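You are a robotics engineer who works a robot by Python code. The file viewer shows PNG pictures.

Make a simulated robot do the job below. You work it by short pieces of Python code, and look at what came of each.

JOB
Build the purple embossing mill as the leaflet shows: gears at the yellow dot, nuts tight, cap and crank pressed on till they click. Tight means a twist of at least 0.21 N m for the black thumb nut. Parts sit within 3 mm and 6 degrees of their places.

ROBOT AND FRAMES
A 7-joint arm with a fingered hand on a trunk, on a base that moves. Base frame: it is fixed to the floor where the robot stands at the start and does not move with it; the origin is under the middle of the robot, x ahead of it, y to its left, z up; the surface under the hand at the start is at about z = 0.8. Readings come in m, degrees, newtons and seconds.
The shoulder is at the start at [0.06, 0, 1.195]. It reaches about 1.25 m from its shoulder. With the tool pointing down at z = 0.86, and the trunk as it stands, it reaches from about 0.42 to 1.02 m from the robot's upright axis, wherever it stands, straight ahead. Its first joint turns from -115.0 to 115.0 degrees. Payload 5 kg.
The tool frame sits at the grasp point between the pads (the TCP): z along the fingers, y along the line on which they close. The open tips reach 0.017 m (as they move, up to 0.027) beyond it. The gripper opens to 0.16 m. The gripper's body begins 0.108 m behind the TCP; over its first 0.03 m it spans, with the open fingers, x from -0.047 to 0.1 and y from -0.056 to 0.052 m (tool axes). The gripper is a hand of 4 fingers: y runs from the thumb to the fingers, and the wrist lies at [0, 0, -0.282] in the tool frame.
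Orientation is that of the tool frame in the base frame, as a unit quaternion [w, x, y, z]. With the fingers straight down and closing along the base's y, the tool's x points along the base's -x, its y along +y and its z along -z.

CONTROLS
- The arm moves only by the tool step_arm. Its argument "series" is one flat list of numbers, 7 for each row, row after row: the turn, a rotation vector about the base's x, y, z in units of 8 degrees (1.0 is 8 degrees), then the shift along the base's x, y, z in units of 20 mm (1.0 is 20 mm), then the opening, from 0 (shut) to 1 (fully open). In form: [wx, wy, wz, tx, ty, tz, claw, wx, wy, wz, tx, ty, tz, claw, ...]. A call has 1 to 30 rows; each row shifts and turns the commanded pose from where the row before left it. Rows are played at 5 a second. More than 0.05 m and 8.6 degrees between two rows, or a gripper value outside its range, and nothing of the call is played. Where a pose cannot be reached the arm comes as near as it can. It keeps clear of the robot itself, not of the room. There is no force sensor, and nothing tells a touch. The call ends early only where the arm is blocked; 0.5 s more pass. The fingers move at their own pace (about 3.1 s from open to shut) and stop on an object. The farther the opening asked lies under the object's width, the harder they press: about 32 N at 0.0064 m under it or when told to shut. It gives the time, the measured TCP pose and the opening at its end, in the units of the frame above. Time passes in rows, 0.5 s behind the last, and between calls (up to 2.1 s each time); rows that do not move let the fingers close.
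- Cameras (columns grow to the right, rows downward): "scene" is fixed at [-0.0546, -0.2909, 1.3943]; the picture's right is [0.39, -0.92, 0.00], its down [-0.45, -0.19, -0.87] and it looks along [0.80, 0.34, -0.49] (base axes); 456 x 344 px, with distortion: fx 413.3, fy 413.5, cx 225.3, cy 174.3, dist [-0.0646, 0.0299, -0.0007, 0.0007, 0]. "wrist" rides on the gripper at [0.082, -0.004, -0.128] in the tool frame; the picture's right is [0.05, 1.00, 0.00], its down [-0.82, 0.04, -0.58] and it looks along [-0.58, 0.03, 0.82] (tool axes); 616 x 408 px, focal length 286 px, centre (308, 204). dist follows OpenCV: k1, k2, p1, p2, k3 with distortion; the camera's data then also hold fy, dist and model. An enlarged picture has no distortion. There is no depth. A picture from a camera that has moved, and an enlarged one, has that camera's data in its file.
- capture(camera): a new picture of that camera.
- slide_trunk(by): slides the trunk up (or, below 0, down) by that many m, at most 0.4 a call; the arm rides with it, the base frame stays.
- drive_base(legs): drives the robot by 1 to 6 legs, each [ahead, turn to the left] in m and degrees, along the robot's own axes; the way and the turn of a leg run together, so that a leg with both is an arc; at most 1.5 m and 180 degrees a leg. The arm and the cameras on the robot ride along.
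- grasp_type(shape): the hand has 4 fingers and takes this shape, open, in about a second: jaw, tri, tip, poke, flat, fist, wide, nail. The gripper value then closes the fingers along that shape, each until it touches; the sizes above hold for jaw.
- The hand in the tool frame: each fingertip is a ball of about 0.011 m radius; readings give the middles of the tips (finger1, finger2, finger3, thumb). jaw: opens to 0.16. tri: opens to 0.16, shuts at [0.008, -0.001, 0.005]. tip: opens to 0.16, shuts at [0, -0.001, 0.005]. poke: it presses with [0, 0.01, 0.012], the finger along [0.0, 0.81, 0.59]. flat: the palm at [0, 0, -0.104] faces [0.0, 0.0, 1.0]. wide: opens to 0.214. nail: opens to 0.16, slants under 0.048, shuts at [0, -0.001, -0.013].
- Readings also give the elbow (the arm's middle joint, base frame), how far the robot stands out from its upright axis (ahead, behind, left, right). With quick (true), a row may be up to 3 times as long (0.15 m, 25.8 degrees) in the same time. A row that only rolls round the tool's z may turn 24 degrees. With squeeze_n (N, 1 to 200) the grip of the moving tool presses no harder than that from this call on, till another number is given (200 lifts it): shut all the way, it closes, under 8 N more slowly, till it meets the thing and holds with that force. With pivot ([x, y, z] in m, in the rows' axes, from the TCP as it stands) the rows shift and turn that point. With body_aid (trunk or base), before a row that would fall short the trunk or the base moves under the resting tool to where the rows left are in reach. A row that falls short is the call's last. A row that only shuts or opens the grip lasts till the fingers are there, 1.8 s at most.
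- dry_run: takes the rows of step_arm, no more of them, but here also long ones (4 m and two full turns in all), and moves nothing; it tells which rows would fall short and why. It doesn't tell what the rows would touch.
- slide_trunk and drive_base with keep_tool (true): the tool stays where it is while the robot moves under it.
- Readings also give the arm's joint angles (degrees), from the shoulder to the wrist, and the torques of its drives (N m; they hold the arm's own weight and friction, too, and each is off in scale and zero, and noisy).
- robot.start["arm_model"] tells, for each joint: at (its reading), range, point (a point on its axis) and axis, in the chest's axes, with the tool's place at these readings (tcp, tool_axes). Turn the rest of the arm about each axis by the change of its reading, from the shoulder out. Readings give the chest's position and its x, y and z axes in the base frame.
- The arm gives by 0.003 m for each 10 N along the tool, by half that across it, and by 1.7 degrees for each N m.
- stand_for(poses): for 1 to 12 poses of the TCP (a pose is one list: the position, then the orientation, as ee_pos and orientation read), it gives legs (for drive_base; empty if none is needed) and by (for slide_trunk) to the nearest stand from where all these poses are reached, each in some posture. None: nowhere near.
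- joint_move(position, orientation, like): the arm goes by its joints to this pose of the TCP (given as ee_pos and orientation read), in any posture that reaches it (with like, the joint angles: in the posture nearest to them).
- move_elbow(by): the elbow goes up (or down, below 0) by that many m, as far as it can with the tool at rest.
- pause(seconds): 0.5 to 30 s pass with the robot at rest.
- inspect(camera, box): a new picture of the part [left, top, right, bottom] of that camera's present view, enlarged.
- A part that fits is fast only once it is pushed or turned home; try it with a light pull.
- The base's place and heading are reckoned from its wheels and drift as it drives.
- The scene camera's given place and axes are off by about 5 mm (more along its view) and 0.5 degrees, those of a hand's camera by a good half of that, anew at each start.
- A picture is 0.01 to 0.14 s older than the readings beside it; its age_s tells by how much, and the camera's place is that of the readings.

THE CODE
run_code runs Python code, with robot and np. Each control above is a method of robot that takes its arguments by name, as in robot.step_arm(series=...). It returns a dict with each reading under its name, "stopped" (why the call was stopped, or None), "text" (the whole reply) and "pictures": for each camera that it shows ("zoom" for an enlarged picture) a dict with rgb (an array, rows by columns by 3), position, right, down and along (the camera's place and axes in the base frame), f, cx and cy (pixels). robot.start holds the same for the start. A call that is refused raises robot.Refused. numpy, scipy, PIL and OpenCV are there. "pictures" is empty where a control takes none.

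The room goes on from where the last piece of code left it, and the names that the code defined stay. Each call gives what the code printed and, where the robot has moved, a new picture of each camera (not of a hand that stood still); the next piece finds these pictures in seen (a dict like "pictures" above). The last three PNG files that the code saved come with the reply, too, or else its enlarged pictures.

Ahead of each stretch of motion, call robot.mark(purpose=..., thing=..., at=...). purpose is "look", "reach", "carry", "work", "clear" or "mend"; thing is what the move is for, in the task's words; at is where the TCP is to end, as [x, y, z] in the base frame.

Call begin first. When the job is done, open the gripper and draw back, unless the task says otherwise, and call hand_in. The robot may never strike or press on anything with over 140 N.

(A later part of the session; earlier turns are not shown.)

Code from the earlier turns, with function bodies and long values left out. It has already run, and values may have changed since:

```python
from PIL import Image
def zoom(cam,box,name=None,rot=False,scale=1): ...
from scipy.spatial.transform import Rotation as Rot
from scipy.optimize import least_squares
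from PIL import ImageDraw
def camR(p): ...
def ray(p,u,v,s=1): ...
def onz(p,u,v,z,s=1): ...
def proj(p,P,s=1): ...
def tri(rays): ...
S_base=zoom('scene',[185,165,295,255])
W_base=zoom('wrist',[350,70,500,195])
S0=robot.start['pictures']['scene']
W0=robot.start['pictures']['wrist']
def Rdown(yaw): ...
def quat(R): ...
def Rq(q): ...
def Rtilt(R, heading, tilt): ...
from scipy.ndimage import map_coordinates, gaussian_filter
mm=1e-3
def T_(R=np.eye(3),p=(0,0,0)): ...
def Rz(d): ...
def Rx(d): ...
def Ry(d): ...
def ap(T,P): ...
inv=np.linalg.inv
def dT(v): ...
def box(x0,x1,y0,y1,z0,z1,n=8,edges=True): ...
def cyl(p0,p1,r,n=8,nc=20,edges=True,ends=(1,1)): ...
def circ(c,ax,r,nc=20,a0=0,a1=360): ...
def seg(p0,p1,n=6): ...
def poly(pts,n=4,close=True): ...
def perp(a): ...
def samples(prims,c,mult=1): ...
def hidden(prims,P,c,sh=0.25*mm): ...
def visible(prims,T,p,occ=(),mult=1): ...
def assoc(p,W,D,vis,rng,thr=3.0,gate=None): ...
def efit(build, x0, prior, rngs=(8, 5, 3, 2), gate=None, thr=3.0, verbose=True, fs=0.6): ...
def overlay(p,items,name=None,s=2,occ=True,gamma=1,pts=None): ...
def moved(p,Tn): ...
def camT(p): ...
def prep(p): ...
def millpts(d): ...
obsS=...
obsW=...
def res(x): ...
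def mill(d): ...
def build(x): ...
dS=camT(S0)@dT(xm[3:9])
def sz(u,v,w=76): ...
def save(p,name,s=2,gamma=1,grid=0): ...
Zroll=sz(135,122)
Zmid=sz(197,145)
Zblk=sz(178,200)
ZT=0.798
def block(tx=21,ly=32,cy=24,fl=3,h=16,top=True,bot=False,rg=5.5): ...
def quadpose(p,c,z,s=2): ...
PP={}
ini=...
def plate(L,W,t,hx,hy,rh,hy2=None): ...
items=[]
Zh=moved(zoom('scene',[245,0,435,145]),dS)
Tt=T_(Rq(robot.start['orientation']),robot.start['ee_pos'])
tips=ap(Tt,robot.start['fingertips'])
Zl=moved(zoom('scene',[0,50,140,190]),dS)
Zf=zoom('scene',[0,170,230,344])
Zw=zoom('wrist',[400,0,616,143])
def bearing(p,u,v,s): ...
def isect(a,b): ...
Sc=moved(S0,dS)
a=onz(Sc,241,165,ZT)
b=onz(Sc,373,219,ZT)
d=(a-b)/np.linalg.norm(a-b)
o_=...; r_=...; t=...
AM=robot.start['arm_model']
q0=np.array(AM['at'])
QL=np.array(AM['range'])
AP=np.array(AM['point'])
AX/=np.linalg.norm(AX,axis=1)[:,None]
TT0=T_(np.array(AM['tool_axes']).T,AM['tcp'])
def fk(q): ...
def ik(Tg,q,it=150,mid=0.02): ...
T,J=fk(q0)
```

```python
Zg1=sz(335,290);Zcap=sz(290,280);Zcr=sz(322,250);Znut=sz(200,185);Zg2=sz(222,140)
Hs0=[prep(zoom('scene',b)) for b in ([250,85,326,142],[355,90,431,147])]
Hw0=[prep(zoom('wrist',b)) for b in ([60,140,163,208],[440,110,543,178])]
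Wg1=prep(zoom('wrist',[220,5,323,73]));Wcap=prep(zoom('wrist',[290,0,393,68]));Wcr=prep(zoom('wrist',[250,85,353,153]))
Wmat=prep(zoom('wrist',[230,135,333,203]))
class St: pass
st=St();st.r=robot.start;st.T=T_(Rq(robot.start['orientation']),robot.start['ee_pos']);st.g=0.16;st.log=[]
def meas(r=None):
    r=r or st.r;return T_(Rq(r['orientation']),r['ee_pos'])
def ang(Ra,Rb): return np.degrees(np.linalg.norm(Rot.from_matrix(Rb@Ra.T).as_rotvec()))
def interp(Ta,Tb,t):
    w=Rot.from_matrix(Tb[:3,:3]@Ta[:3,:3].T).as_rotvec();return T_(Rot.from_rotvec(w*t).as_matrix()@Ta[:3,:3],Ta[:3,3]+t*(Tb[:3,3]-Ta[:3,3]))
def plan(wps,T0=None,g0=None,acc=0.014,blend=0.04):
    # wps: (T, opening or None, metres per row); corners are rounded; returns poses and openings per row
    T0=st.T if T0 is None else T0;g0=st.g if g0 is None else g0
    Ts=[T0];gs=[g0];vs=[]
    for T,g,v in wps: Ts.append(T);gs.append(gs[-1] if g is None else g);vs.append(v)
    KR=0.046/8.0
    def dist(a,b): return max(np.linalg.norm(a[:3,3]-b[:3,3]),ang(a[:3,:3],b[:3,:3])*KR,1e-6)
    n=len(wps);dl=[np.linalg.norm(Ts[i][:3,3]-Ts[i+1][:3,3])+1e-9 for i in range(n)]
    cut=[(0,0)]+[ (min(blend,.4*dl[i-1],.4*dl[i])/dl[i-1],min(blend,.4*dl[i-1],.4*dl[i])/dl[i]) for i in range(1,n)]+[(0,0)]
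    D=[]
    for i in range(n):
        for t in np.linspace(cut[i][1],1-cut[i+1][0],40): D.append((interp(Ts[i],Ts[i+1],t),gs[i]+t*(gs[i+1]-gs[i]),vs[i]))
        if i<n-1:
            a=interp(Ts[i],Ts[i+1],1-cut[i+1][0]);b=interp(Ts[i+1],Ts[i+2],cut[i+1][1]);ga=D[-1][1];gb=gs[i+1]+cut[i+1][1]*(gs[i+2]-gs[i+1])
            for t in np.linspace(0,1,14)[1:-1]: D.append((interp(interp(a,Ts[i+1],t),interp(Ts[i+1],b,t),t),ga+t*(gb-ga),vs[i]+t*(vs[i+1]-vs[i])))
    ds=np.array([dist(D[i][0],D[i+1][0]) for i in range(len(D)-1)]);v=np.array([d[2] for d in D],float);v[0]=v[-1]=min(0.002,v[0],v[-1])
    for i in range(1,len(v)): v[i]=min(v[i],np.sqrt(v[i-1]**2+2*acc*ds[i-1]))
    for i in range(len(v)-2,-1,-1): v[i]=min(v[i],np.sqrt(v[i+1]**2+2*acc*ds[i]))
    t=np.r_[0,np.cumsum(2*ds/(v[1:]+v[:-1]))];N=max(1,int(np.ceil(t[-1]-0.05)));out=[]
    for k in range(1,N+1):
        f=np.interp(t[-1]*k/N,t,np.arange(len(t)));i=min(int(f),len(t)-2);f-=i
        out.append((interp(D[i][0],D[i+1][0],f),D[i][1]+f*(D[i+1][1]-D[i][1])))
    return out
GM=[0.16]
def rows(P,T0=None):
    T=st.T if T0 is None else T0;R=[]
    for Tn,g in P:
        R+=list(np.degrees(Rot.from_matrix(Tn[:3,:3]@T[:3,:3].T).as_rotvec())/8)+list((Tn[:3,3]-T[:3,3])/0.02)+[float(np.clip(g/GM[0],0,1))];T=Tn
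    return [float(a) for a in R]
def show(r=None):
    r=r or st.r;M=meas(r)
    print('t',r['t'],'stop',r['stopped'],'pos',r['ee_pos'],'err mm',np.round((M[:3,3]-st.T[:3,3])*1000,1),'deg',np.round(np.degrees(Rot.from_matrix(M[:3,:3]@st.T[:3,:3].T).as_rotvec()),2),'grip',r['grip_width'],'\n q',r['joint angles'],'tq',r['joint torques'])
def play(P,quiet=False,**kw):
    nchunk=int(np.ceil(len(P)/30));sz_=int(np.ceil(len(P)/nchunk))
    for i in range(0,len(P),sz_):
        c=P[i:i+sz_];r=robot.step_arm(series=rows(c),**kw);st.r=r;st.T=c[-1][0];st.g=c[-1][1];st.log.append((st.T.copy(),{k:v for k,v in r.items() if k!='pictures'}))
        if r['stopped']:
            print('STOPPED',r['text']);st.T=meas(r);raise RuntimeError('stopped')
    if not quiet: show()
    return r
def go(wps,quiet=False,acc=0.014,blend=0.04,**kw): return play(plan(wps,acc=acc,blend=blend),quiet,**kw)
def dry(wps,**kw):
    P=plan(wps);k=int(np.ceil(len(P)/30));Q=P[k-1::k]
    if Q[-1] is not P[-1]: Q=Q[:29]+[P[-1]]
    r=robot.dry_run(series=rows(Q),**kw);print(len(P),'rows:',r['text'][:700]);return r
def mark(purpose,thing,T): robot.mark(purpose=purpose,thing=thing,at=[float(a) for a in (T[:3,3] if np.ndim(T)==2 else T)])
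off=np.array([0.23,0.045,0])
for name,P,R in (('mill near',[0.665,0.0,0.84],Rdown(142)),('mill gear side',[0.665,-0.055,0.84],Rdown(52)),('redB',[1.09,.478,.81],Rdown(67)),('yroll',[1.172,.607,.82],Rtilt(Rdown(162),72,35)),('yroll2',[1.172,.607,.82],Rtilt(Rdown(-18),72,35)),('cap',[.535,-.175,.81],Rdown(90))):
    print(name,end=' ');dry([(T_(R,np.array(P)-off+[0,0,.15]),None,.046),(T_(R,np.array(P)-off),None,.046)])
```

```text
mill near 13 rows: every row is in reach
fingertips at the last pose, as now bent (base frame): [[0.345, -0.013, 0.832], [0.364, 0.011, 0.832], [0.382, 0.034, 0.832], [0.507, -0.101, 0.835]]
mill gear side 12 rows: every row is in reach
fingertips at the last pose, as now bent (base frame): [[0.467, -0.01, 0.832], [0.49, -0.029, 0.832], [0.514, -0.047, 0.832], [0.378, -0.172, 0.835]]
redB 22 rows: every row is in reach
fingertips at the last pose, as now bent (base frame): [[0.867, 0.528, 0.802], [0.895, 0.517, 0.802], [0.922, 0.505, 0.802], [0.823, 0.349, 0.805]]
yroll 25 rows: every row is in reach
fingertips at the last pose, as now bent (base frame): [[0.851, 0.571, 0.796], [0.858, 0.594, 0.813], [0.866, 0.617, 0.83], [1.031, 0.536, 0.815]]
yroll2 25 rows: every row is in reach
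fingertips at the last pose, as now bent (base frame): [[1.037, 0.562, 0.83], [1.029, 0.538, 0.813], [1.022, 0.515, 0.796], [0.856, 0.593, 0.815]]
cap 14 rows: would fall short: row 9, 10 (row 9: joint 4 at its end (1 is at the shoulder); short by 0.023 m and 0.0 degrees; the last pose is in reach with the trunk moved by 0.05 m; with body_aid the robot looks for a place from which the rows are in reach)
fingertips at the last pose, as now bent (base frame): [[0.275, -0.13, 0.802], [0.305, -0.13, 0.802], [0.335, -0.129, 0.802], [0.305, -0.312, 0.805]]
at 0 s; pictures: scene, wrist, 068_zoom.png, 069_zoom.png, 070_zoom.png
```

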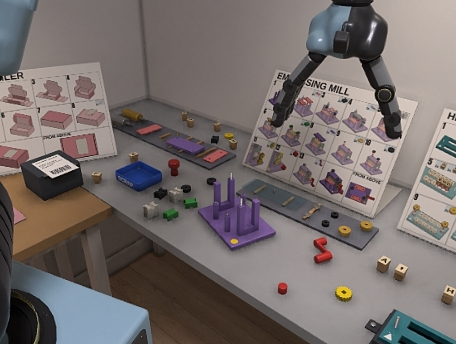

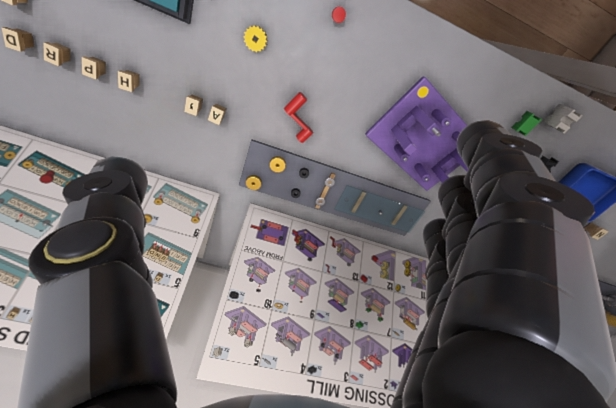

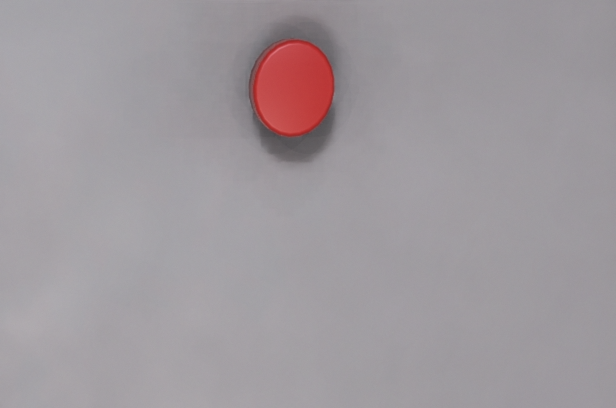

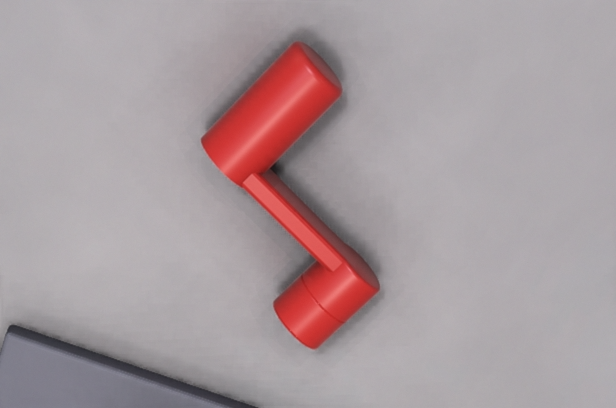

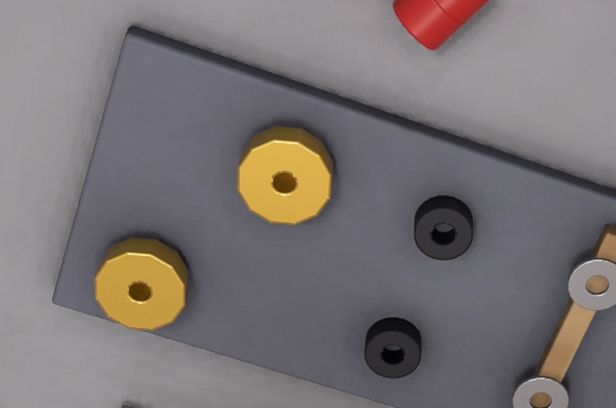

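```python
mark('reach','red plate',[0.83,-0.167,1.14])
r=robot.drive_base(legs=[[0.118,22],[0.118,-22]]);print(r['text']);st.r=r;st.T=meas(r)
for k,v in r['pictures'].items(): print(k,{a:b for a,b in v.items() if a!='rgb'})
```

```text
t: 3.1
ee_pos: [0.834, -0.1681, 1.1381]
orientation: [0.0, 0.002, 1.0, 0.001]
grip_width: 0.16
shape: jaw
fingertips: [[0.03, 0.0897, 0.0055], [0.0002, 0.0893, 0.0059], [-0.0295, 0.0904, 0.0061], [-0.0003, -0.0915, 0.0042]]
joint angles: [44.3, 18.6, 27.5, 109.6, -10.4, 54.2, -101.9]
joint torques: [0.15, -30.54, 0.84, -14.05, 0.18, -0.13, 0.13]
elbow: [0.4465, -0.0752, 1.6565]
trunk travel left (down, up): [-0.55, 0.44]
robot x, y, heading: [0.2303, 0.0452, -0.7]
stands out: [0.663, 0.31, 0.35, 0.35]
chest position: [0.2325, 0.046, 1.1945]
chest axes: [[1.0, -0.0048, -0.0002], [0.0048, 1.0, 0.0002], [0.0002, -0.0002, 1.0]]
at 3 s; pictures: scene, wrist
```

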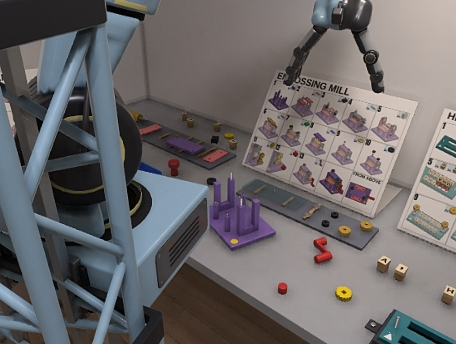

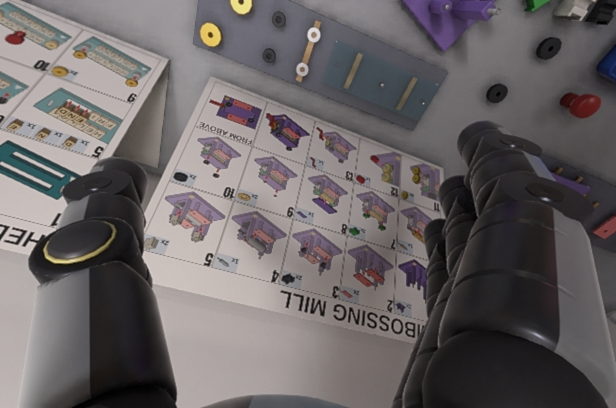

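```python
OBS=[]
def wz(P,w=103,ref=None):
    # wrist zoom centred on world point P
    ref=ref or st.w;u,v=proj(ref,P)[0];h=w*408/616;u=min(max(u,w/2),616-w/2);v=min(max(v,h/2),408-h/2)
    l=int(round(u-w/2));t=int(round(v-h/2));return prep(zoom('wrist',[l,t,min(l+w,616),min(t+int(h),408)]))
def snap():
    st.w=robot.capture(camera='wrist')['pictures']['wrist'];return st.w
snap();print('cam in tool',inv(meas())@camT(st.w));print(inv(meas(robot.start))@camT(W0))
W1=dict(M=meas(),full=st.w,a=prep(zoom('wrist',[395,0,498,68])),b=prep(zoom('wrist',[190,0,330,90])),c=prep(zoom('wrist',[480,0,616,125])))
r=robot.grasp_type(shape='nail');print(r['text']);st.r=r
Tpre=T_(Rdown(75),[1.0,0.180,0.875])
mark('reach','red plate',[1.0,0.180,0.807])
wp=[(T_(Rdown(80),[0.94,0.13,1.0]),0.08,.046),(Tpre,0.048,.03)]
dry(wp);go(wp,blend=.08);print(st.r['text'])
```

```text
cam in tool [[ 0.0508 -0.816  -0.5759  0.0807]
 [ 0.9987  0.043   0.0272 -0.0044]
 [ 0.0026 -0.5765  0.8171 -0.1294]
 [ 0.      0.      0.      1.    ]]
[[ 0.052  -0.8152 -0.5769  0.0813]
 [ 0.9986  0.0419  0.0309 -0.0063]
 [-0.001  -0.5777  0.8162 -0.1258]
 [ 0.      0.      0.      1.    ]]
t: 4.0
ee_pos: [0.834, -0.1667, 1.1393]
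orientation: [0.0, 0.001, 1.0, 0.0]
grip_width: 0.16
shape: nail
fingertips: [[0.0298, 0.1207, -0.0116], [0.0002, 0.0893, 0.0059], [-0.03, 0.121, -0.0107], [-0.0001, -0.093, 0.0042]]
joint angles: [44.3, 18.6, 27.5, 109.6, -10.4, 54.2, -101.9]
joint torques: [1.75, -30.26, 0.97, -14.69, 0.21, -0.2, 0.17]
elbow: [0.4465, -0.0752, 1.6565]
trunk travel left (down, up): [-0.55, 0.44]
robot x, y, heading: [0.23, 0.0452, -0.6]
stands out: [0.663, 0.31, 0.35, 0.35]
chest position: [0.232, 0.0462, 1.1945]
chest axes: [[1.0, -0.0041, -0.0001], [0.0041, 1.0, 0.0], [0.0001, 0.0, 1.0]]
15 rows: every row is in reach
fingertips at the last pose, as now bent (base frame): [[1.003, 0.305, 0.887], [1.024, 0.267, 0.87], [1.061, 0.289, 0.887], [0.976, 0.091, 0.872]]
t 8.2 stop None pos [0.9999, 0.1786, 0.8776] err mm [-0.1 -1.4  2.6] deg [ 0.11 -0.01  0.18] grip 0.0491 
 q [1.7, 49.8, 18.0, 93.7, -21.4, 40.0, -48.6] tq [0.7, -47.75, 3.49, -12.09, 0.12, -0.57, 0.18]
t: 8.2
ee_pos: [0.9999, 0.1786, 0.8776]
orientation: [0.0, 0.129, 0.992, 0.001]
grip_width: 0.0491
shape: nail
fingertips: [[0.0302, 0.1217, -0.0119], [-0.0001, 0.0351, -0.0097], [-0.0303, 0.1232, -0.0131], [-0.0001, -0.0372, -0.0132]]
joint angles: [1.7, 49.8, 18.0, 93.7, -21.4, 40.0, -48.6]
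joint torques: [0.7, -47.75, 3.49, -12.09, 0.12, -0.57, 0.18]
elbow: [0.7005, 0.0463, 1.4829]
joints allow a turn about the tool's z of: [280.0, -150.0]
trunk travel left (down, up): [-0.55, 0.44]
robot x, y, heading: [0.2301, 0.0452, -0.6]
stands out: [0.841, 0.31, 0.35, 0.35]
chest position: [0.2321, 0.0463, 1.1945]
chest axes: [[1.0, -0.0042, -0.0001], [0.0042, 1.0, -0.0001], [0.0001, 0.0001, 1.0]]
at 8 s; pictures: scene, wrist, 081_zoom.png, 082_zoom.png, 083_zoom.png
```

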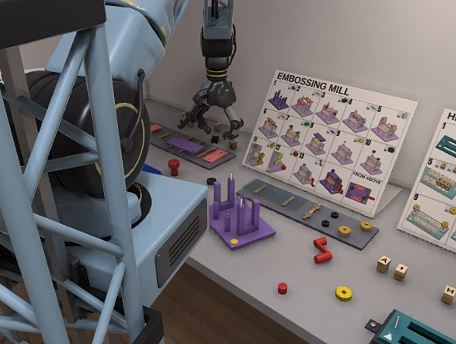

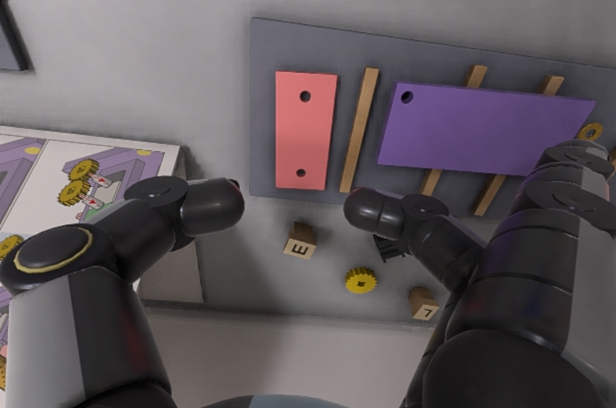

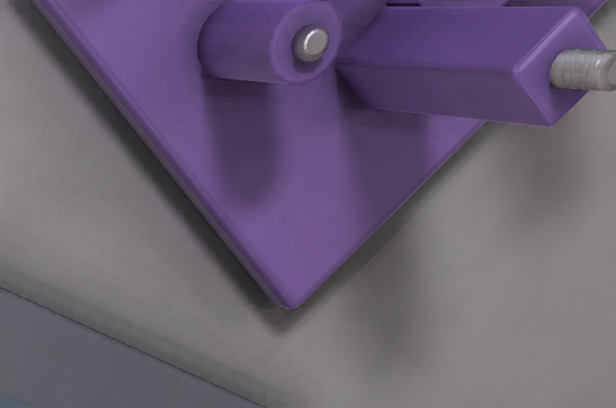

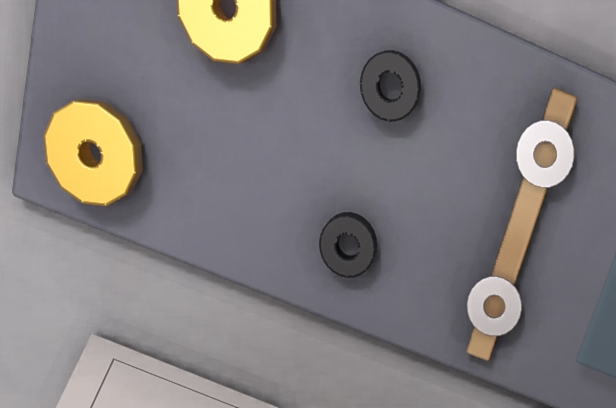

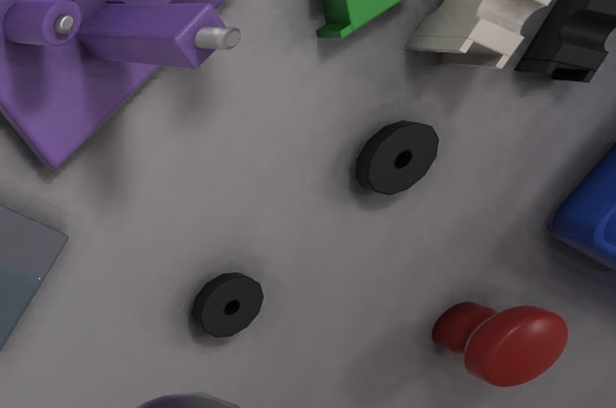

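```python
snap();print(inv(st.T)@camT(st.w))
W2=dict(M=meas(),C=st.T.copy(),full=st.w,tips=np.array(st.r['fingertips']),red=prep(zoom('wrist',[215,60,425,199])),top=prep(zoom('wrist',[370,55,616,218])),th=prep(zoom('wrist',[165,165,268,233])),fi=prep(zoom('wrist',[330,172,433,240])))
Hs2=sz(215,120)
save(Hs2,'a.png',gamma=.6);save(W2['th'],'b.png',s=1.3,gamma=.6);save(W2['fi'],'c.png',s=1.3,gamma=.6)
```

```text
[[ 0.0545 -0.8163 -0.5751  0.0809]
 [ 0.9985  0.043   0.0336 -0.0054]
 [-0.0027 -0.5761  0.8174 -0.1289]
 [ 0.      0.      0.      1.    ]]
at 8 s; pictures: a.png, b.png, c.png
```

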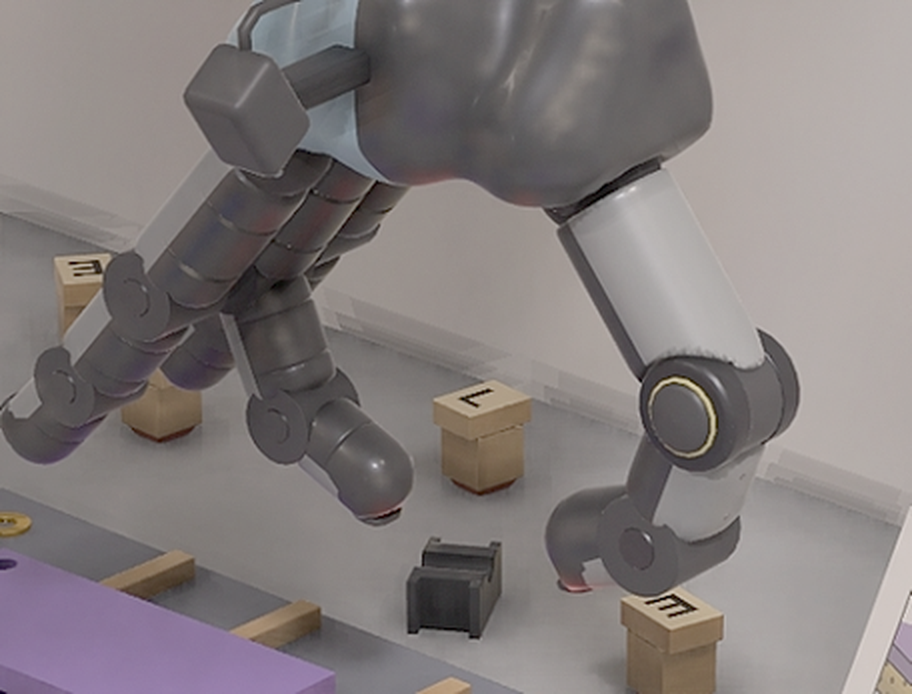

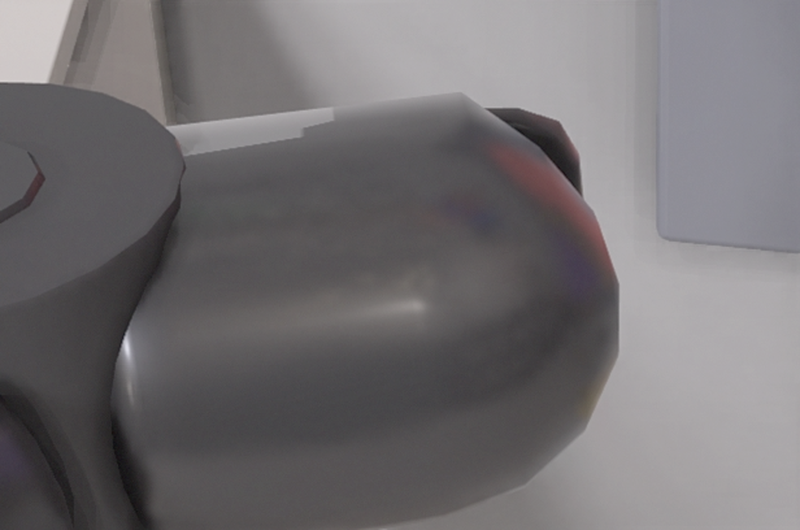

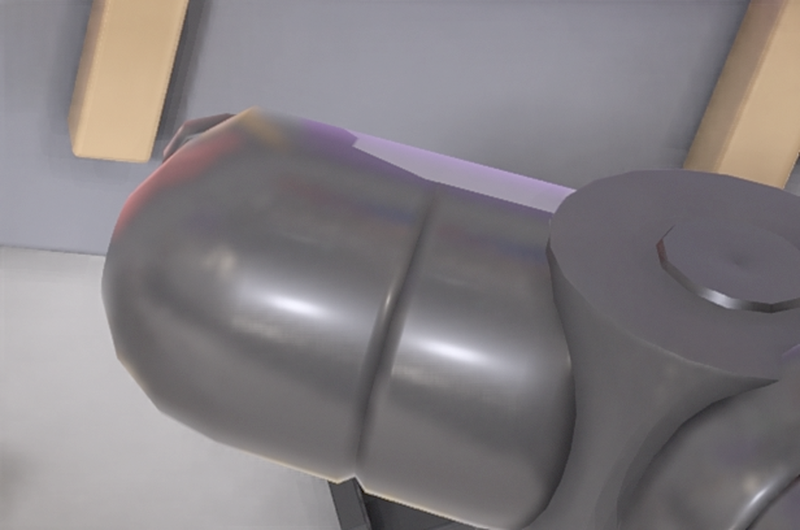

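```python
def sph(c,r,toward,half=70,nc=14): return dict(k='sph',c=np.array(c,float)*mm,r=r*mm,tw=np.array(toward,float),half=half,nc=nc,e=True)
_samples=samples
def samples(prims,c,mult=1):
    A=[q for q in prims if q['k']!='sph'];P=[];D=[]
    if any(q['e'] for q in A):
        p,d=_samples(A,c,mult);P.append(p);D.append(d)
    for q in prims:
        if q['k']=='sph':
            w=c-q['c'];d=np.linalg.norm(w);w/=d;e1=q['tw']-w*(w@q['tw']);e1/=np.linalg.norm(e1);e2=np.cross(w,e1);k=q['r']/d
            t=np.radians(np.linspace(-q['half'],q['half'],q['nc']*mult))
            P.append(q['c']+q['r']*(k*w+np.sqrt(1-k*k)*(np.outer(np.cos(t),e1)+np.outer(np.sin(t),e2))));D.append(-np.outer(np.sin(t),e1)+np.outer(np.cos(t),e2))
    return np.vstack(P),np.vstack(D)
HE0=T_(camR(dict(right=np.array([.0524,.9986,-.0004]),down=np.array([-.8158,.0426,-.5768]),along=np.array([-.576,.0306,.8169]))),[.082,-.004,-.128])
SC0=camT(S0)
# point bundle first
PTS={}
def addobs(name,cam,p,u,v,s): PTS.setdefault(name,[]).append((cam,p,u/s,v/s))
for k,v in obsS.items():
    if k in('dot','studN','postNR','pinA','pinC','studF'): addobs(k,'S',S_base,*v,2)
for k,v in obsW.items():
    if k in('dot','studN','postNR','pinA','pinC'): addobs(k,'W0',W_base,*v,1.6)
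addobs('pinC','W1',W1['a'],314,43,1);addobs('studF','W1',W1['c'],232,38,1)
Smat=zoom('scene',[280,185,385,260])
for k,s_,w0,w1 in (('bn1',(559,404),(284,182),(224,6)),('bn2',(747,362),(140,291),(90,153)),('sp1',(393,342),(444,233),(391,86)),('sp2',(472,269),(393,353),(347,245)),('wa1',(235,272),(597,284),(545,154)),('wa2',(317,204),(541,400),(494,306))):
    addobs(k,'S',Smat,*s_,2);addobs(k,'W0',Wmat,*w0,1);addobs(k,'W1',W1['b'],*w1,1)
addobs('nut2','S',Zblk,551,198,2);addobs('nut2','W1',W1['c'],403,159,1);addobs('nut1','S',Zblk,857,110,2);addobs('nut1','W1',W1['c'],232,307,1)
for k,s_,w in (('rA1',(607,517),(305.3,96.5)),('rA2',(744,441),(301,173)),('tp1',(410,423),(407,97)),('g2',(838,231),(361,283))):
    addobs(k,'S',Zmid,*s_,2);addobs(k,'W2',W2['full'],*w,1)
poses={'W0':camT(W0)@inv(HE0),'W1':camT(W1['full'])@inv(HE0),'W2':W2['C']}
names=list(PTS)
def cams(x):
    HE=HE0@dT(x[6:12]);odo=T_(Rz(x[14]),(x[12]*mm,x[13]*mm,0))
    return dict(S=SC0@dT(x[:6]),W0=odo@poses['W0']@dT(x[15:21])@HE,W1=poses['W1']@dT(x[21:27])@HE,W2=poses['W2']@dT(x[27:33])@HE),HE
sig=np.array([5,5,8,.5,.5,.5]+[3,3,3,.3,.3,.3]+[4,4,.4]+[1,1,1,.2,.2,.2]*3)
def res(x):
    C,HE=cams(x);r=[]
    for i,n in enumerate(names):
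        for c,p,u,v in PTS[n]: r.append((proj(moved(p,C[c]),x[33+3*i:36+3*i]*mm)[0]-(u,v))/(0.8))
    return np.concatenate(r+[x[:33]/sig])
X0=np.concatenate([tri([ray(p,u,v) for c,p,u,v in PTS[n]])[0]/mm for n in names])
o=least_squares(res,np.r_[np.zeros(33),X0]);print(o.x[:33].reshape(-1,3),np.abs(o.fun).max())
for i,n in enumerate(names): print(n,o.x[33+3*i:36+3*i].round(1))
C,HE=cams(o.x);xb=o.x.copy()
def tipmodel(t,tw): return [sph(np.array(t[1])*1000,11,tw[0]),sph(np.array(t[3])*1000,11,tw[1])]
tm=tipmodel(W2['tips'],[(0,-1,.3),(0,1,0)]);T2=C['W2']@inv(HE)
overlay(moved(Hs2,C['S']),[(tm,T2)],'a.png',gamma=.6)
a=overlay(moved(W2['th'],C['W2']),[(tm,T2)],s=1,gamma=.6);b=overlay(moved(W2['fi'],C['W2']),[(tm,T2)],s=1,gamma=.6)
def hcat(ims,name):
    im=Image.new('RGB',(sum(i.width for i in ims),max(i.height for i in ims)));x=0
    for i in ims: im.paste(i,(x,0));x+=i.width
    im.save(name)
hcat([a,b],'b.png')
```

```text
[[ 4.5401  1.5532 -3.2366]
 [ 0.1388  0.336  -0.079 ]
 [ 1.8575  0.3844 -0.0484]
 [-0.1461  0.0792  0.1109]
 [-0.5621  2.974  -0.1208]
 [ 0.0349  0.1862 -0.6831]
 [ 0.0123 -0.0081  0.1031]
 [-0.0015  0.1096  0.6048]
 [-0.0525 -0.0394 -0.0773]
 [-0.0548 -0.0873  0.049 ]
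 [-0.0017 -0.0108  0.006 ]] 0.9080158274932639
dot [625.7 -32.2 811.6]
studN [654.  -36.4 910.2]
studF [753.3  28.2 909.4]
postNR [683.3 -60.6 894.1]
pinA [656.2  -3.  858.5]
pinC [751.9  -5.1 858.3]
bn1 [ 758.2 -255.2  818.1]
bn2 [ 797.2 -299.6  818.6]
sp1 [ 775.8 -207.5  813.3]
sp2 [ 819.6 -221.9  813.8]
wa1 [ 791.3 -159.7  813.8]
wa2 [ 835.5 -173.9  813.8]
nut2 [792.5 176.6 810.1]
nut1 [856.7 129.1 810.1]
rA1 [969.7 187.2 811.6]
rA2 [1023.9  172.1  811.8]
tp1 [980.5 249.  821.7]
g2 [1164.4  203.4  809.7]
at 8 s; pictures: a.png, b.png
```

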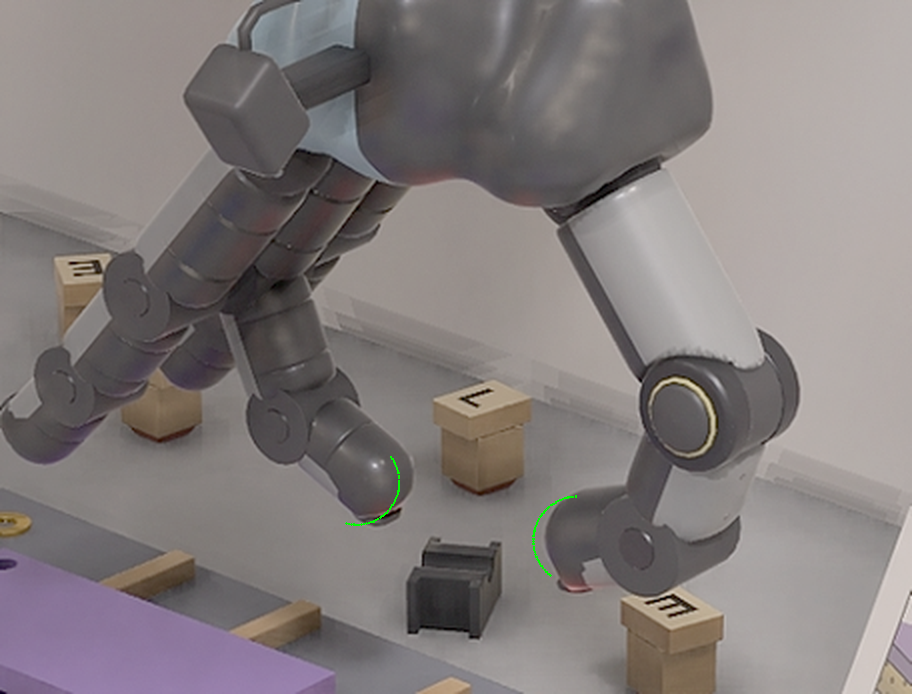

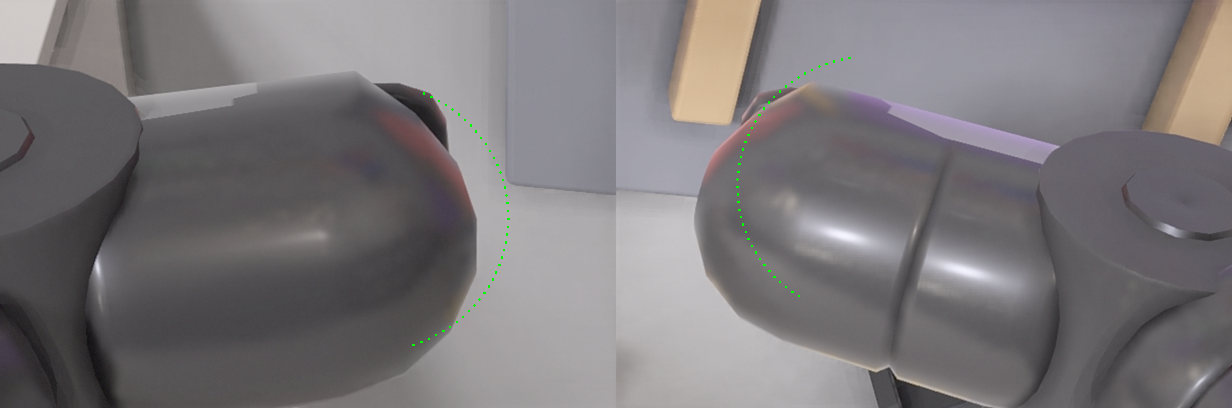

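```python
r=robot.capture(camera='wrist');print(r['text'])
def bf(x):
    f=[sph(x[0:3],x[3],(0,-1,-.5),65)];t=[sph(x[4:7],x[7],(0,1,-.5),65)]
    return [(moved(Hs2,C['S']),f+t,T2,()),(moved(W2['fi'],C['W2']),[sph(x[0:3],x[3],(0,-1,0),75)],T2,()),(moved(W2['th'],C['W2']),[sph(x[4:7],x[7],(0,1,0),75)],T2,())]
for p in (W2['fi'],W2['th']): p['k']=3
x,sd=efit(bf,[-2,32,-10.5,11,-1,-40,-14,12],[3,3,3,1]*2,rngs=(8,5,3,2));print(x,sd)
B=bf(x);hcat([overlay(B[i][0],[B[i][1:3]],s=1,gamma=.6) for i in (0,2,1)],'a.png');xt=x.copy()
```

```text
taken
n [28, 14, 14] med|r| 0.42 inl 0.71
[ -1.1359  31.0245 -13.093   10.7348  -1.9316 -41.8426 -13.9953  12.99  ] [0.2797 0.1664 0.3842 0.0874 0.1547 0.1466 0.2064 0.0994]
at 8 s; pictures: a.png
```

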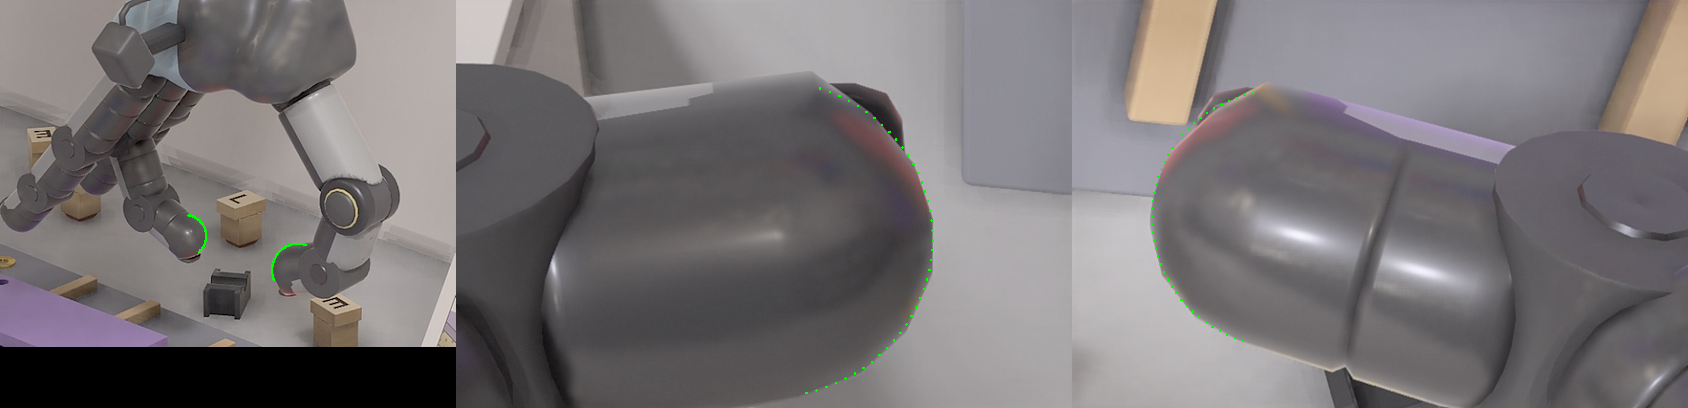

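```python
TIPO=[]  # (pose key, tool point, cam key, pic, uv)
for c,t,wp_ in ((xt[0:3],W2['tips'][1],W2['fi']),(xt[4:7],W2['tips'][3],W2['th'])):
    P=ap(T2,c*mm)
    TIPO.append(('W2',t,'S',Hs2,proj(moved(Hs2,C['S']),P)[0]));TIPO.append(('W2',t,'W2',wp_,proj(moved(wp_,C['W2']),P)[0]))
T0_=C['W0']@inv(HE);tp0=np.array(robot.start['fingertips'])
ims=[]
for p,i,rr in ((Hs0[0],0,11),(Hs0[1],3,13)):
    bf=lambda x:[(moved(p,C['S']),[sph(tp0[i]*1000+[0,x[0],x[1]],rr,(0,0,1),80)],T0_,())]
    x,sd=efit(bf,[-4,0],[5,5],rngs=(14,8,4,2));print(x);B=bf(x);ims.append(overlay(B[0][0],[B[0][1:3]],s=1,gamma=.6))
    TIPO.append(('W0',tp0[i],'S',p,proj(B[0][0],ap(T0_,tp0[i]+np.array([0,x[0],x[1]])*mm))[0]))
hcat(ims,'a.png')
def res2(x):
    C,HE=cams(x);r=[res(x)]
    for pk,t,ck,p,uv in TIPO:
        P=ap(C[pk]@inv(HE),t);q=moved(p,C[ck]);r.append((proj(q,P)[0]-uv)/p['f']*np.linalg.norm(P-q['position'])/(0.9*mm))
    return np.concatenate(r)
o=least_squares(res2,xb);print(o.x[:33].reshape(-1,3),o.fun[-12:])
for i,n in enumerate(names): print(n,o.x[33+3*i:36+3*i].round(1),end='; ')
C,HE=cams(o.x);xb=o.x.copy();dS=C['S'];print(HE)
```

```text
n [14] med|r| 0.45 inl 0.79
[-3.5225 -2.9775]
n [14] med|r| 0.21 inl 1.00
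[-6.5514 -2.2357]
[[ 4.673   1.5553  5.3271]
 [ 0.1209  0.1657 -0.2514]
 [ 5.616  -1.5784  1.9426]
 [-0.0614  0.2014 -0.0266]
 [ 0.9199  1.9885 -0.0698]
 [-0.0583  0.125  -0.902 ]
 [-0.0182 -0.0374  0.0784]
 [ 0.2889  0.4195  0.7832]
 [-0.0307  0.0214 -0.0807]
 [-0.214  -0.3456  0.0234]
 [-0.0642 -0.0189  0.0131]] [ 0.3603  1.0393 -0.0231 -0.4439 -0.5953 -1.1434 -0.0699  0.3723  0.8635  0.4534 -0.9831 -0.2065]
dot [624.6 -30.  813.3]; studN [652.9 -34.  910.6]; studF [751.   30.5 909.7]; postNR [681.9 -57.8 894.8]; pinA [654.7  -0.9 859.6]; pinC [749.5  -2.6 859.3]; bn1 [ 756.5 -250.2  820. ]; bn2 [ 795.2 -294.   820.5]; sp1 [ 773.7 -203.   815.1]; sp2 [ 817.1 -217.1  815.7]; wa1 [ 788.9 -155.6  815.5]; wa2 [ 832.7 -169.5  815.7]; nut2 [789.1 177.4 811.4]; nut1 [852.8 130.6 811.4]; rA1 [969.6 191.1 809.9]; rA2 [1023.5  176.3  810.1]; tp1 [980.3 252.6 819.7]; g2 [1162.8  207.8  808.2]; [[ 0.0548 -0.8151 -0.5767  0.0825]
 [ 0.9985  0.043   0.0341  0.0016]
 [-0.003  -0.5777  0.8163 -0.1255]
 [ 0.      0.      0.      1.    ]]
at 8 s; pictures: a.png
```

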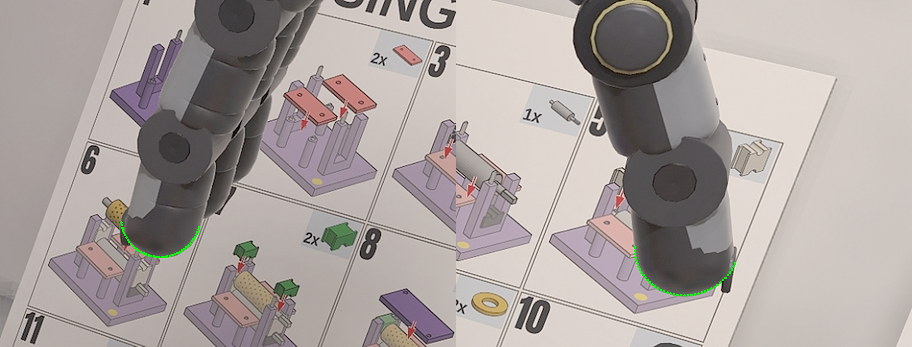

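```python
S_=lambda p:moved(p,dS)
W2r=moved(W2['red'],C['W2']);W2t=moved(W2['top'],C['W2']);W2f=moved(W2['full'],C['W2'])
def P4(x): return T_(Rz(x[3]),np.array(x[:3])*mm)
RED=plate(85,38,4.5,28.2,0,3.4);TOP=plate(127.5,54.4,8,55.8,-19.3,3.5)
bf=lambda x:[(p,plate(x[4],x[5],x[6],x[7],0,x[8]),P4(x),()) for p in (S_(Zmid),W2r)]
x,sd=efit(bf,[996.5,183.7,805.5,-15.3,85,38,4.5,28,3.4],[3]*9);print('redA',x);PP['redA']=P4(x);xr=x
bf=lambda x:[(p,plate(x[4],x[5],x[6],x[7],x[8],x[9]),P4(x),()) for p in (S_(Zmid),W2t)]
x,sd=efit(bf,[1014.5,300,811.7,-106.8,127,54,8,55.5,-19.2,3.5],[3]*10);print('top',x);PP['top']=P4(x);xtop=x
for n,s_,w in (('stick near',(446,491),(372.5,68.5)),('stick far',(677,381),(345,191)),('mat c1',(607,636),(252.5,19))):
    print(n,tri([ray(S_(Zmid),*s_,2),ray(W2f,*w)]))
a=onz(S_(Zmid),446,491,.8115,2);b=onz(S_(Zmid),677,381,.8115,2);ce=(a+b)/2/mm
bf=lambda x:[(p,[box(-x[4]/2,x[4]/2,-x[5]/2,x[5]/2,0,x[6],n=10)],P4(x),()) for p in (S_(Zmid),W2r)]
x,sd=efit(bf,[ce[0],ce[1],805.5,-17,90,8,6],[3]*7);print('stick',x,'in plate frame',ap(inv(PP['redA']),x[:3]*mm));STK=bf(x)[0][1:3]
overlay(W2r,[(plate(*xr[4:8],0,xr[8]),PP['redA']),STK],'a.png',s=1.5)
def topmap(srcs,x0,x1,y0,y1,z,res=0.0008):
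    xs=np.arange(x1,x0,-res);ys=np.arange(y1,y0,-res);G=np.stack(np.meshgrid(xs,ys,indexing='ij'),-1).reshape(-1,2);G=np.c_[G,np.full(len(G),z)]
    out=np.zeros((len(G),3),np.uint8)
    for p in srcs:
        uv=proj(p,G);h,w=p['rgb'].shape[:2];ok=(uv[:,0]>1)&(uv[:,0]<w-1)&(uv[:,1]>1)&(uv[:,1]<h-1)
        out[ok]=np.stack([map_coordinates(p['rgb'][...,i],[uv[ok,1]-.5,uv[ok,0]-.5],order=1) for i in range(3)],-1)
    im=Image.fromarray((255*(out.reshape(len(xs),len(ys),3)/255)**.75).astype(np.uint8));d=ImageDraw.Draw(im)
    f=lambda x,y:((y1-y)/res,(x1-x)/res)
    for x in np.arange(np.ceil(x0*10)/10,x1,.1):
        for y in np.arange(np.ceil(y0*10)/10,y1,.1):
            u,v=f(x,y);d.line([u-4,v,u+4,v],fill=(0,255,255));d.line([u,v-4,u,v+4],fill=(0,255,255));d.text((u+3,v+2),'%.1f,%.1f'%(x,y),fill=(0,255,255))
    return im,f
SRC=[S_(p) for p in (S0,Smat,S_base,Zg1,Zcap,Zcr,Znut,Zg2,Zroll,Zmid,Zblk)]
im,f=topmap(SRC,0.48,1.3,-0.35,0.75,0.805,res=0.0009);im.save('b.png')
```

```text
n [135, 128] med|r| 0.26 inl 0.95
redA [996.8639 183.6911 805.2655 -15.4432  84.0762  37.845    4.4934  28.0755   3.5941]
n [132, 119] med|r| 0.23 inl 0.94
top [1015.2531  300.02    811.4779 -107.0358  126.3939   54.0943    7.8464   55.252   -19.1426    3.7009]
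stick near (array([0.9617, 0.2338, 0.8124]), [0.7, 0.7])
stick far (array([1.0458, 0.2062, 0.8119]), [0.42, 0.42])
mat c1 (array([0.9228, 0.1697, 0.8032]), [0.4, 0.4])
n [84, 76] med|r| 0.32 inl 0.84
stick [1004.7927  220.3702  804.5837  -18.519    89.4928    7.8074    6.6235] in plate frame [-0.0021  0.0375 -0.0007]
at 8 s; pictures: a.png, b.png
```

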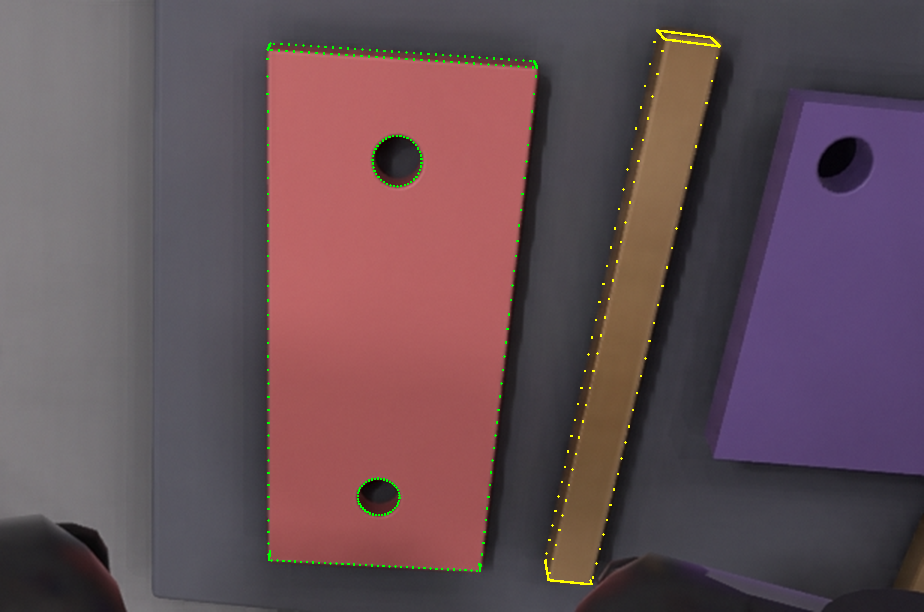

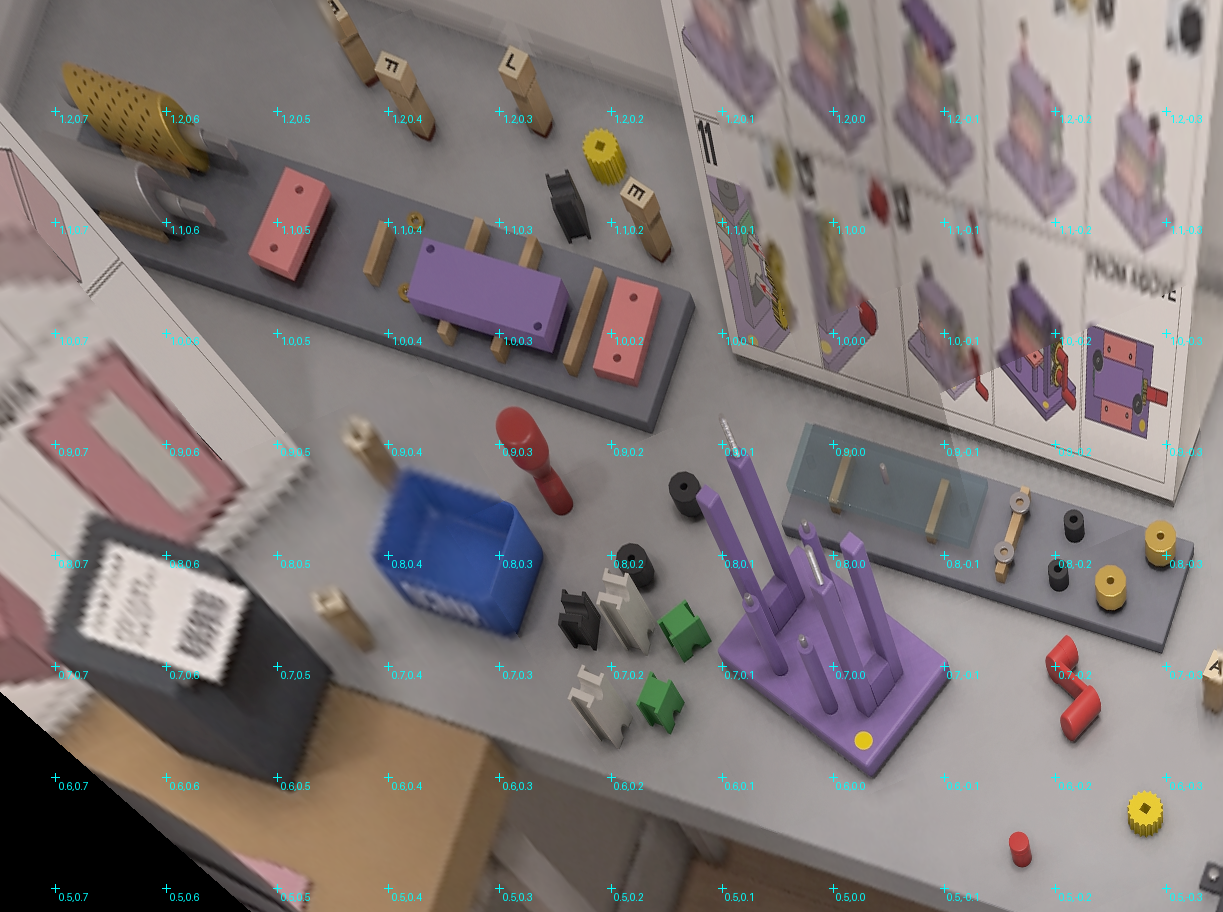

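```python
T2=C['W2']@inv(HE)
def crop(p,box,s,gamma=.6,pts=None):
    im=Image.fromarray((255*(p['rgb']/255.)**gamma).astype(np.uint8)).crop(box);im=im.resize((int(im.width*s),int(im.height*s)),Image.BICUBIC);d=ImageDraw.Draw(im)
    if pts is not None:
        for u in (proj(p,pts)-box[:2])*s: d.ellipse([u[0]-1.5,u[1]-1.5,u[0]+1.5,u[1]+1.5],fill=(0,255,0))
    return im
Q=S_(Hs2)
g1=ap(T2,np.array([(x,y,z) for x in (5,) for y in (20,25,30,35) for z in (0,5)])*mm);g2=ap(T2,np.array([(x,y,z) for x in (5,) for y in (-20,-25,-30,-35) for z in (0,5)])*mm)
hcat([crop(Q,(150,215,220,280),8,pts=g1),crop(Q,(260,240,330,305),8,pts=g2)],'a.png')
print((proj(Q,g1)-(150,215))*8,(proj(Q,g2)-(260,240))*8)
```

```text
[[422.8722 411.0742]
 [423.7576 482.801 ]
 [362.8856 391.0037]
 [363.8855 462.618 ]
 [303.1525 371.018 ]
 [304.2658 442.52  ]
 [243.6711 351.1165]
 [244.8969 422.5065]] [[ 32.0823 374.7557]
 [ 32.0164 447.3947]
 [ 94.4235 395.6141]
 [ 94.234  468.3685]
 [157.0349 416.5628]
 [156.7207 489.4329]
 [219.9182 437.6025]
 [219.4782 510.5887]]
at 8 s; pictures: a.png
```

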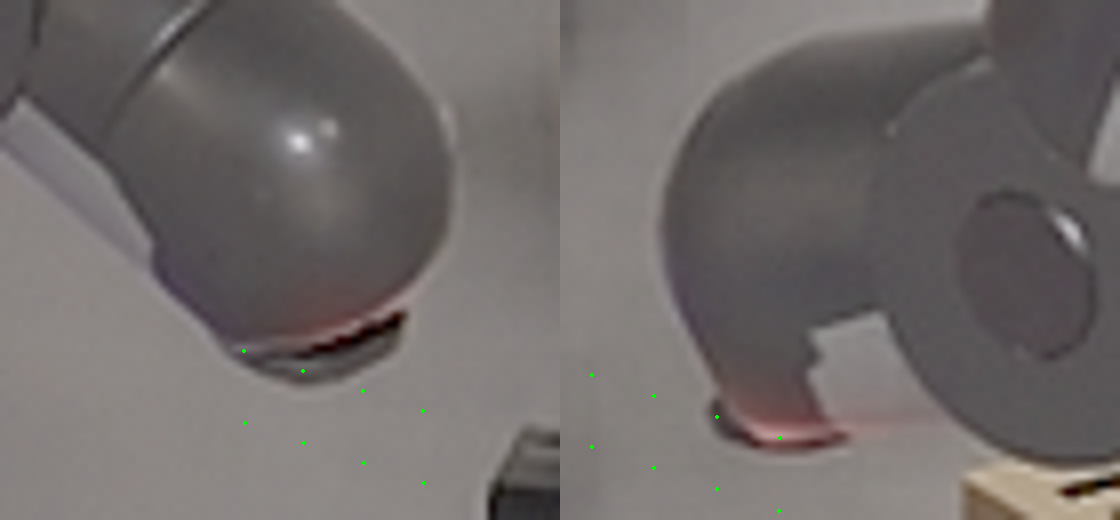

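```python
print('leaflet corner',tri([ray(W2f,180,146),ray(S_(S0),241,165.5)]),ap(inv(PP['redA']),onz(W2f,180,146,0.803)))
Rg=Rdown(74.6)@Ry(12)@Rx(-2.3)
pg=ap(PP['redA'],[0.002,0,0]);pg[2]=0.8079
Tg=T_(Rg,pg)
print('side balls in top-plate frame',ap(inv(PP['top'])@Tg,[[.03,.122,-.012],[-.03,.122,-.012]]))
def up(T,dz): 
    T=T.copy();T[2,3]+=dz;return T
go([(up(Tg,.03),0.040,.02),(up(Tg,.008),0.040,.008)],blend=.01);print(st.r['fingertips'])
def look(P,ws=(150,),ss=True):
    snap();Tc=st.T@HE;out=[moved(wz(P,w,moved(st.w,Tc)),Tc) for w in ws]
    if ss: out.append(sz(*proj(S_(S0),P)[0]))
    return out
L=look(pg,(220,));save(L[0],'a.png',s=1.5,gamma=.7);save(L[1],'b.png',gamma=.7)
```

```text
leaflet corner (array([0.9867, 0.0926, 0.8001]), [1.5, 1.5]) [ 0.0145 -0.0903 -0.0023]
side balls in top-plate frame [[-0.0041 -0.0108  0.0192]
 [-0.0058  0.0479  0.0067]]
t 10.3 stop None pos [0.9978, 0.1828, 0.8176] err mm [-1.  -0.4  1.7] deg [0.05 0.   0.26] grip 0.0397 
 q [5.9, 60.1, 22.4, 83.6, -16.4, 50.1, -55.4] tq [1.3, -51.77, 4.22, -11.65, 0.33, -0.13, 0.27]
[[0.0302, 0.1246, -0.0147], [0.0, 0.0301, -0.0123], [-0.03, 0.1253, -0.0153], [0.0003, -0.0332, -0.0133]]
at 10 s; pictures: scene, wrist, a.png, b.png
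```

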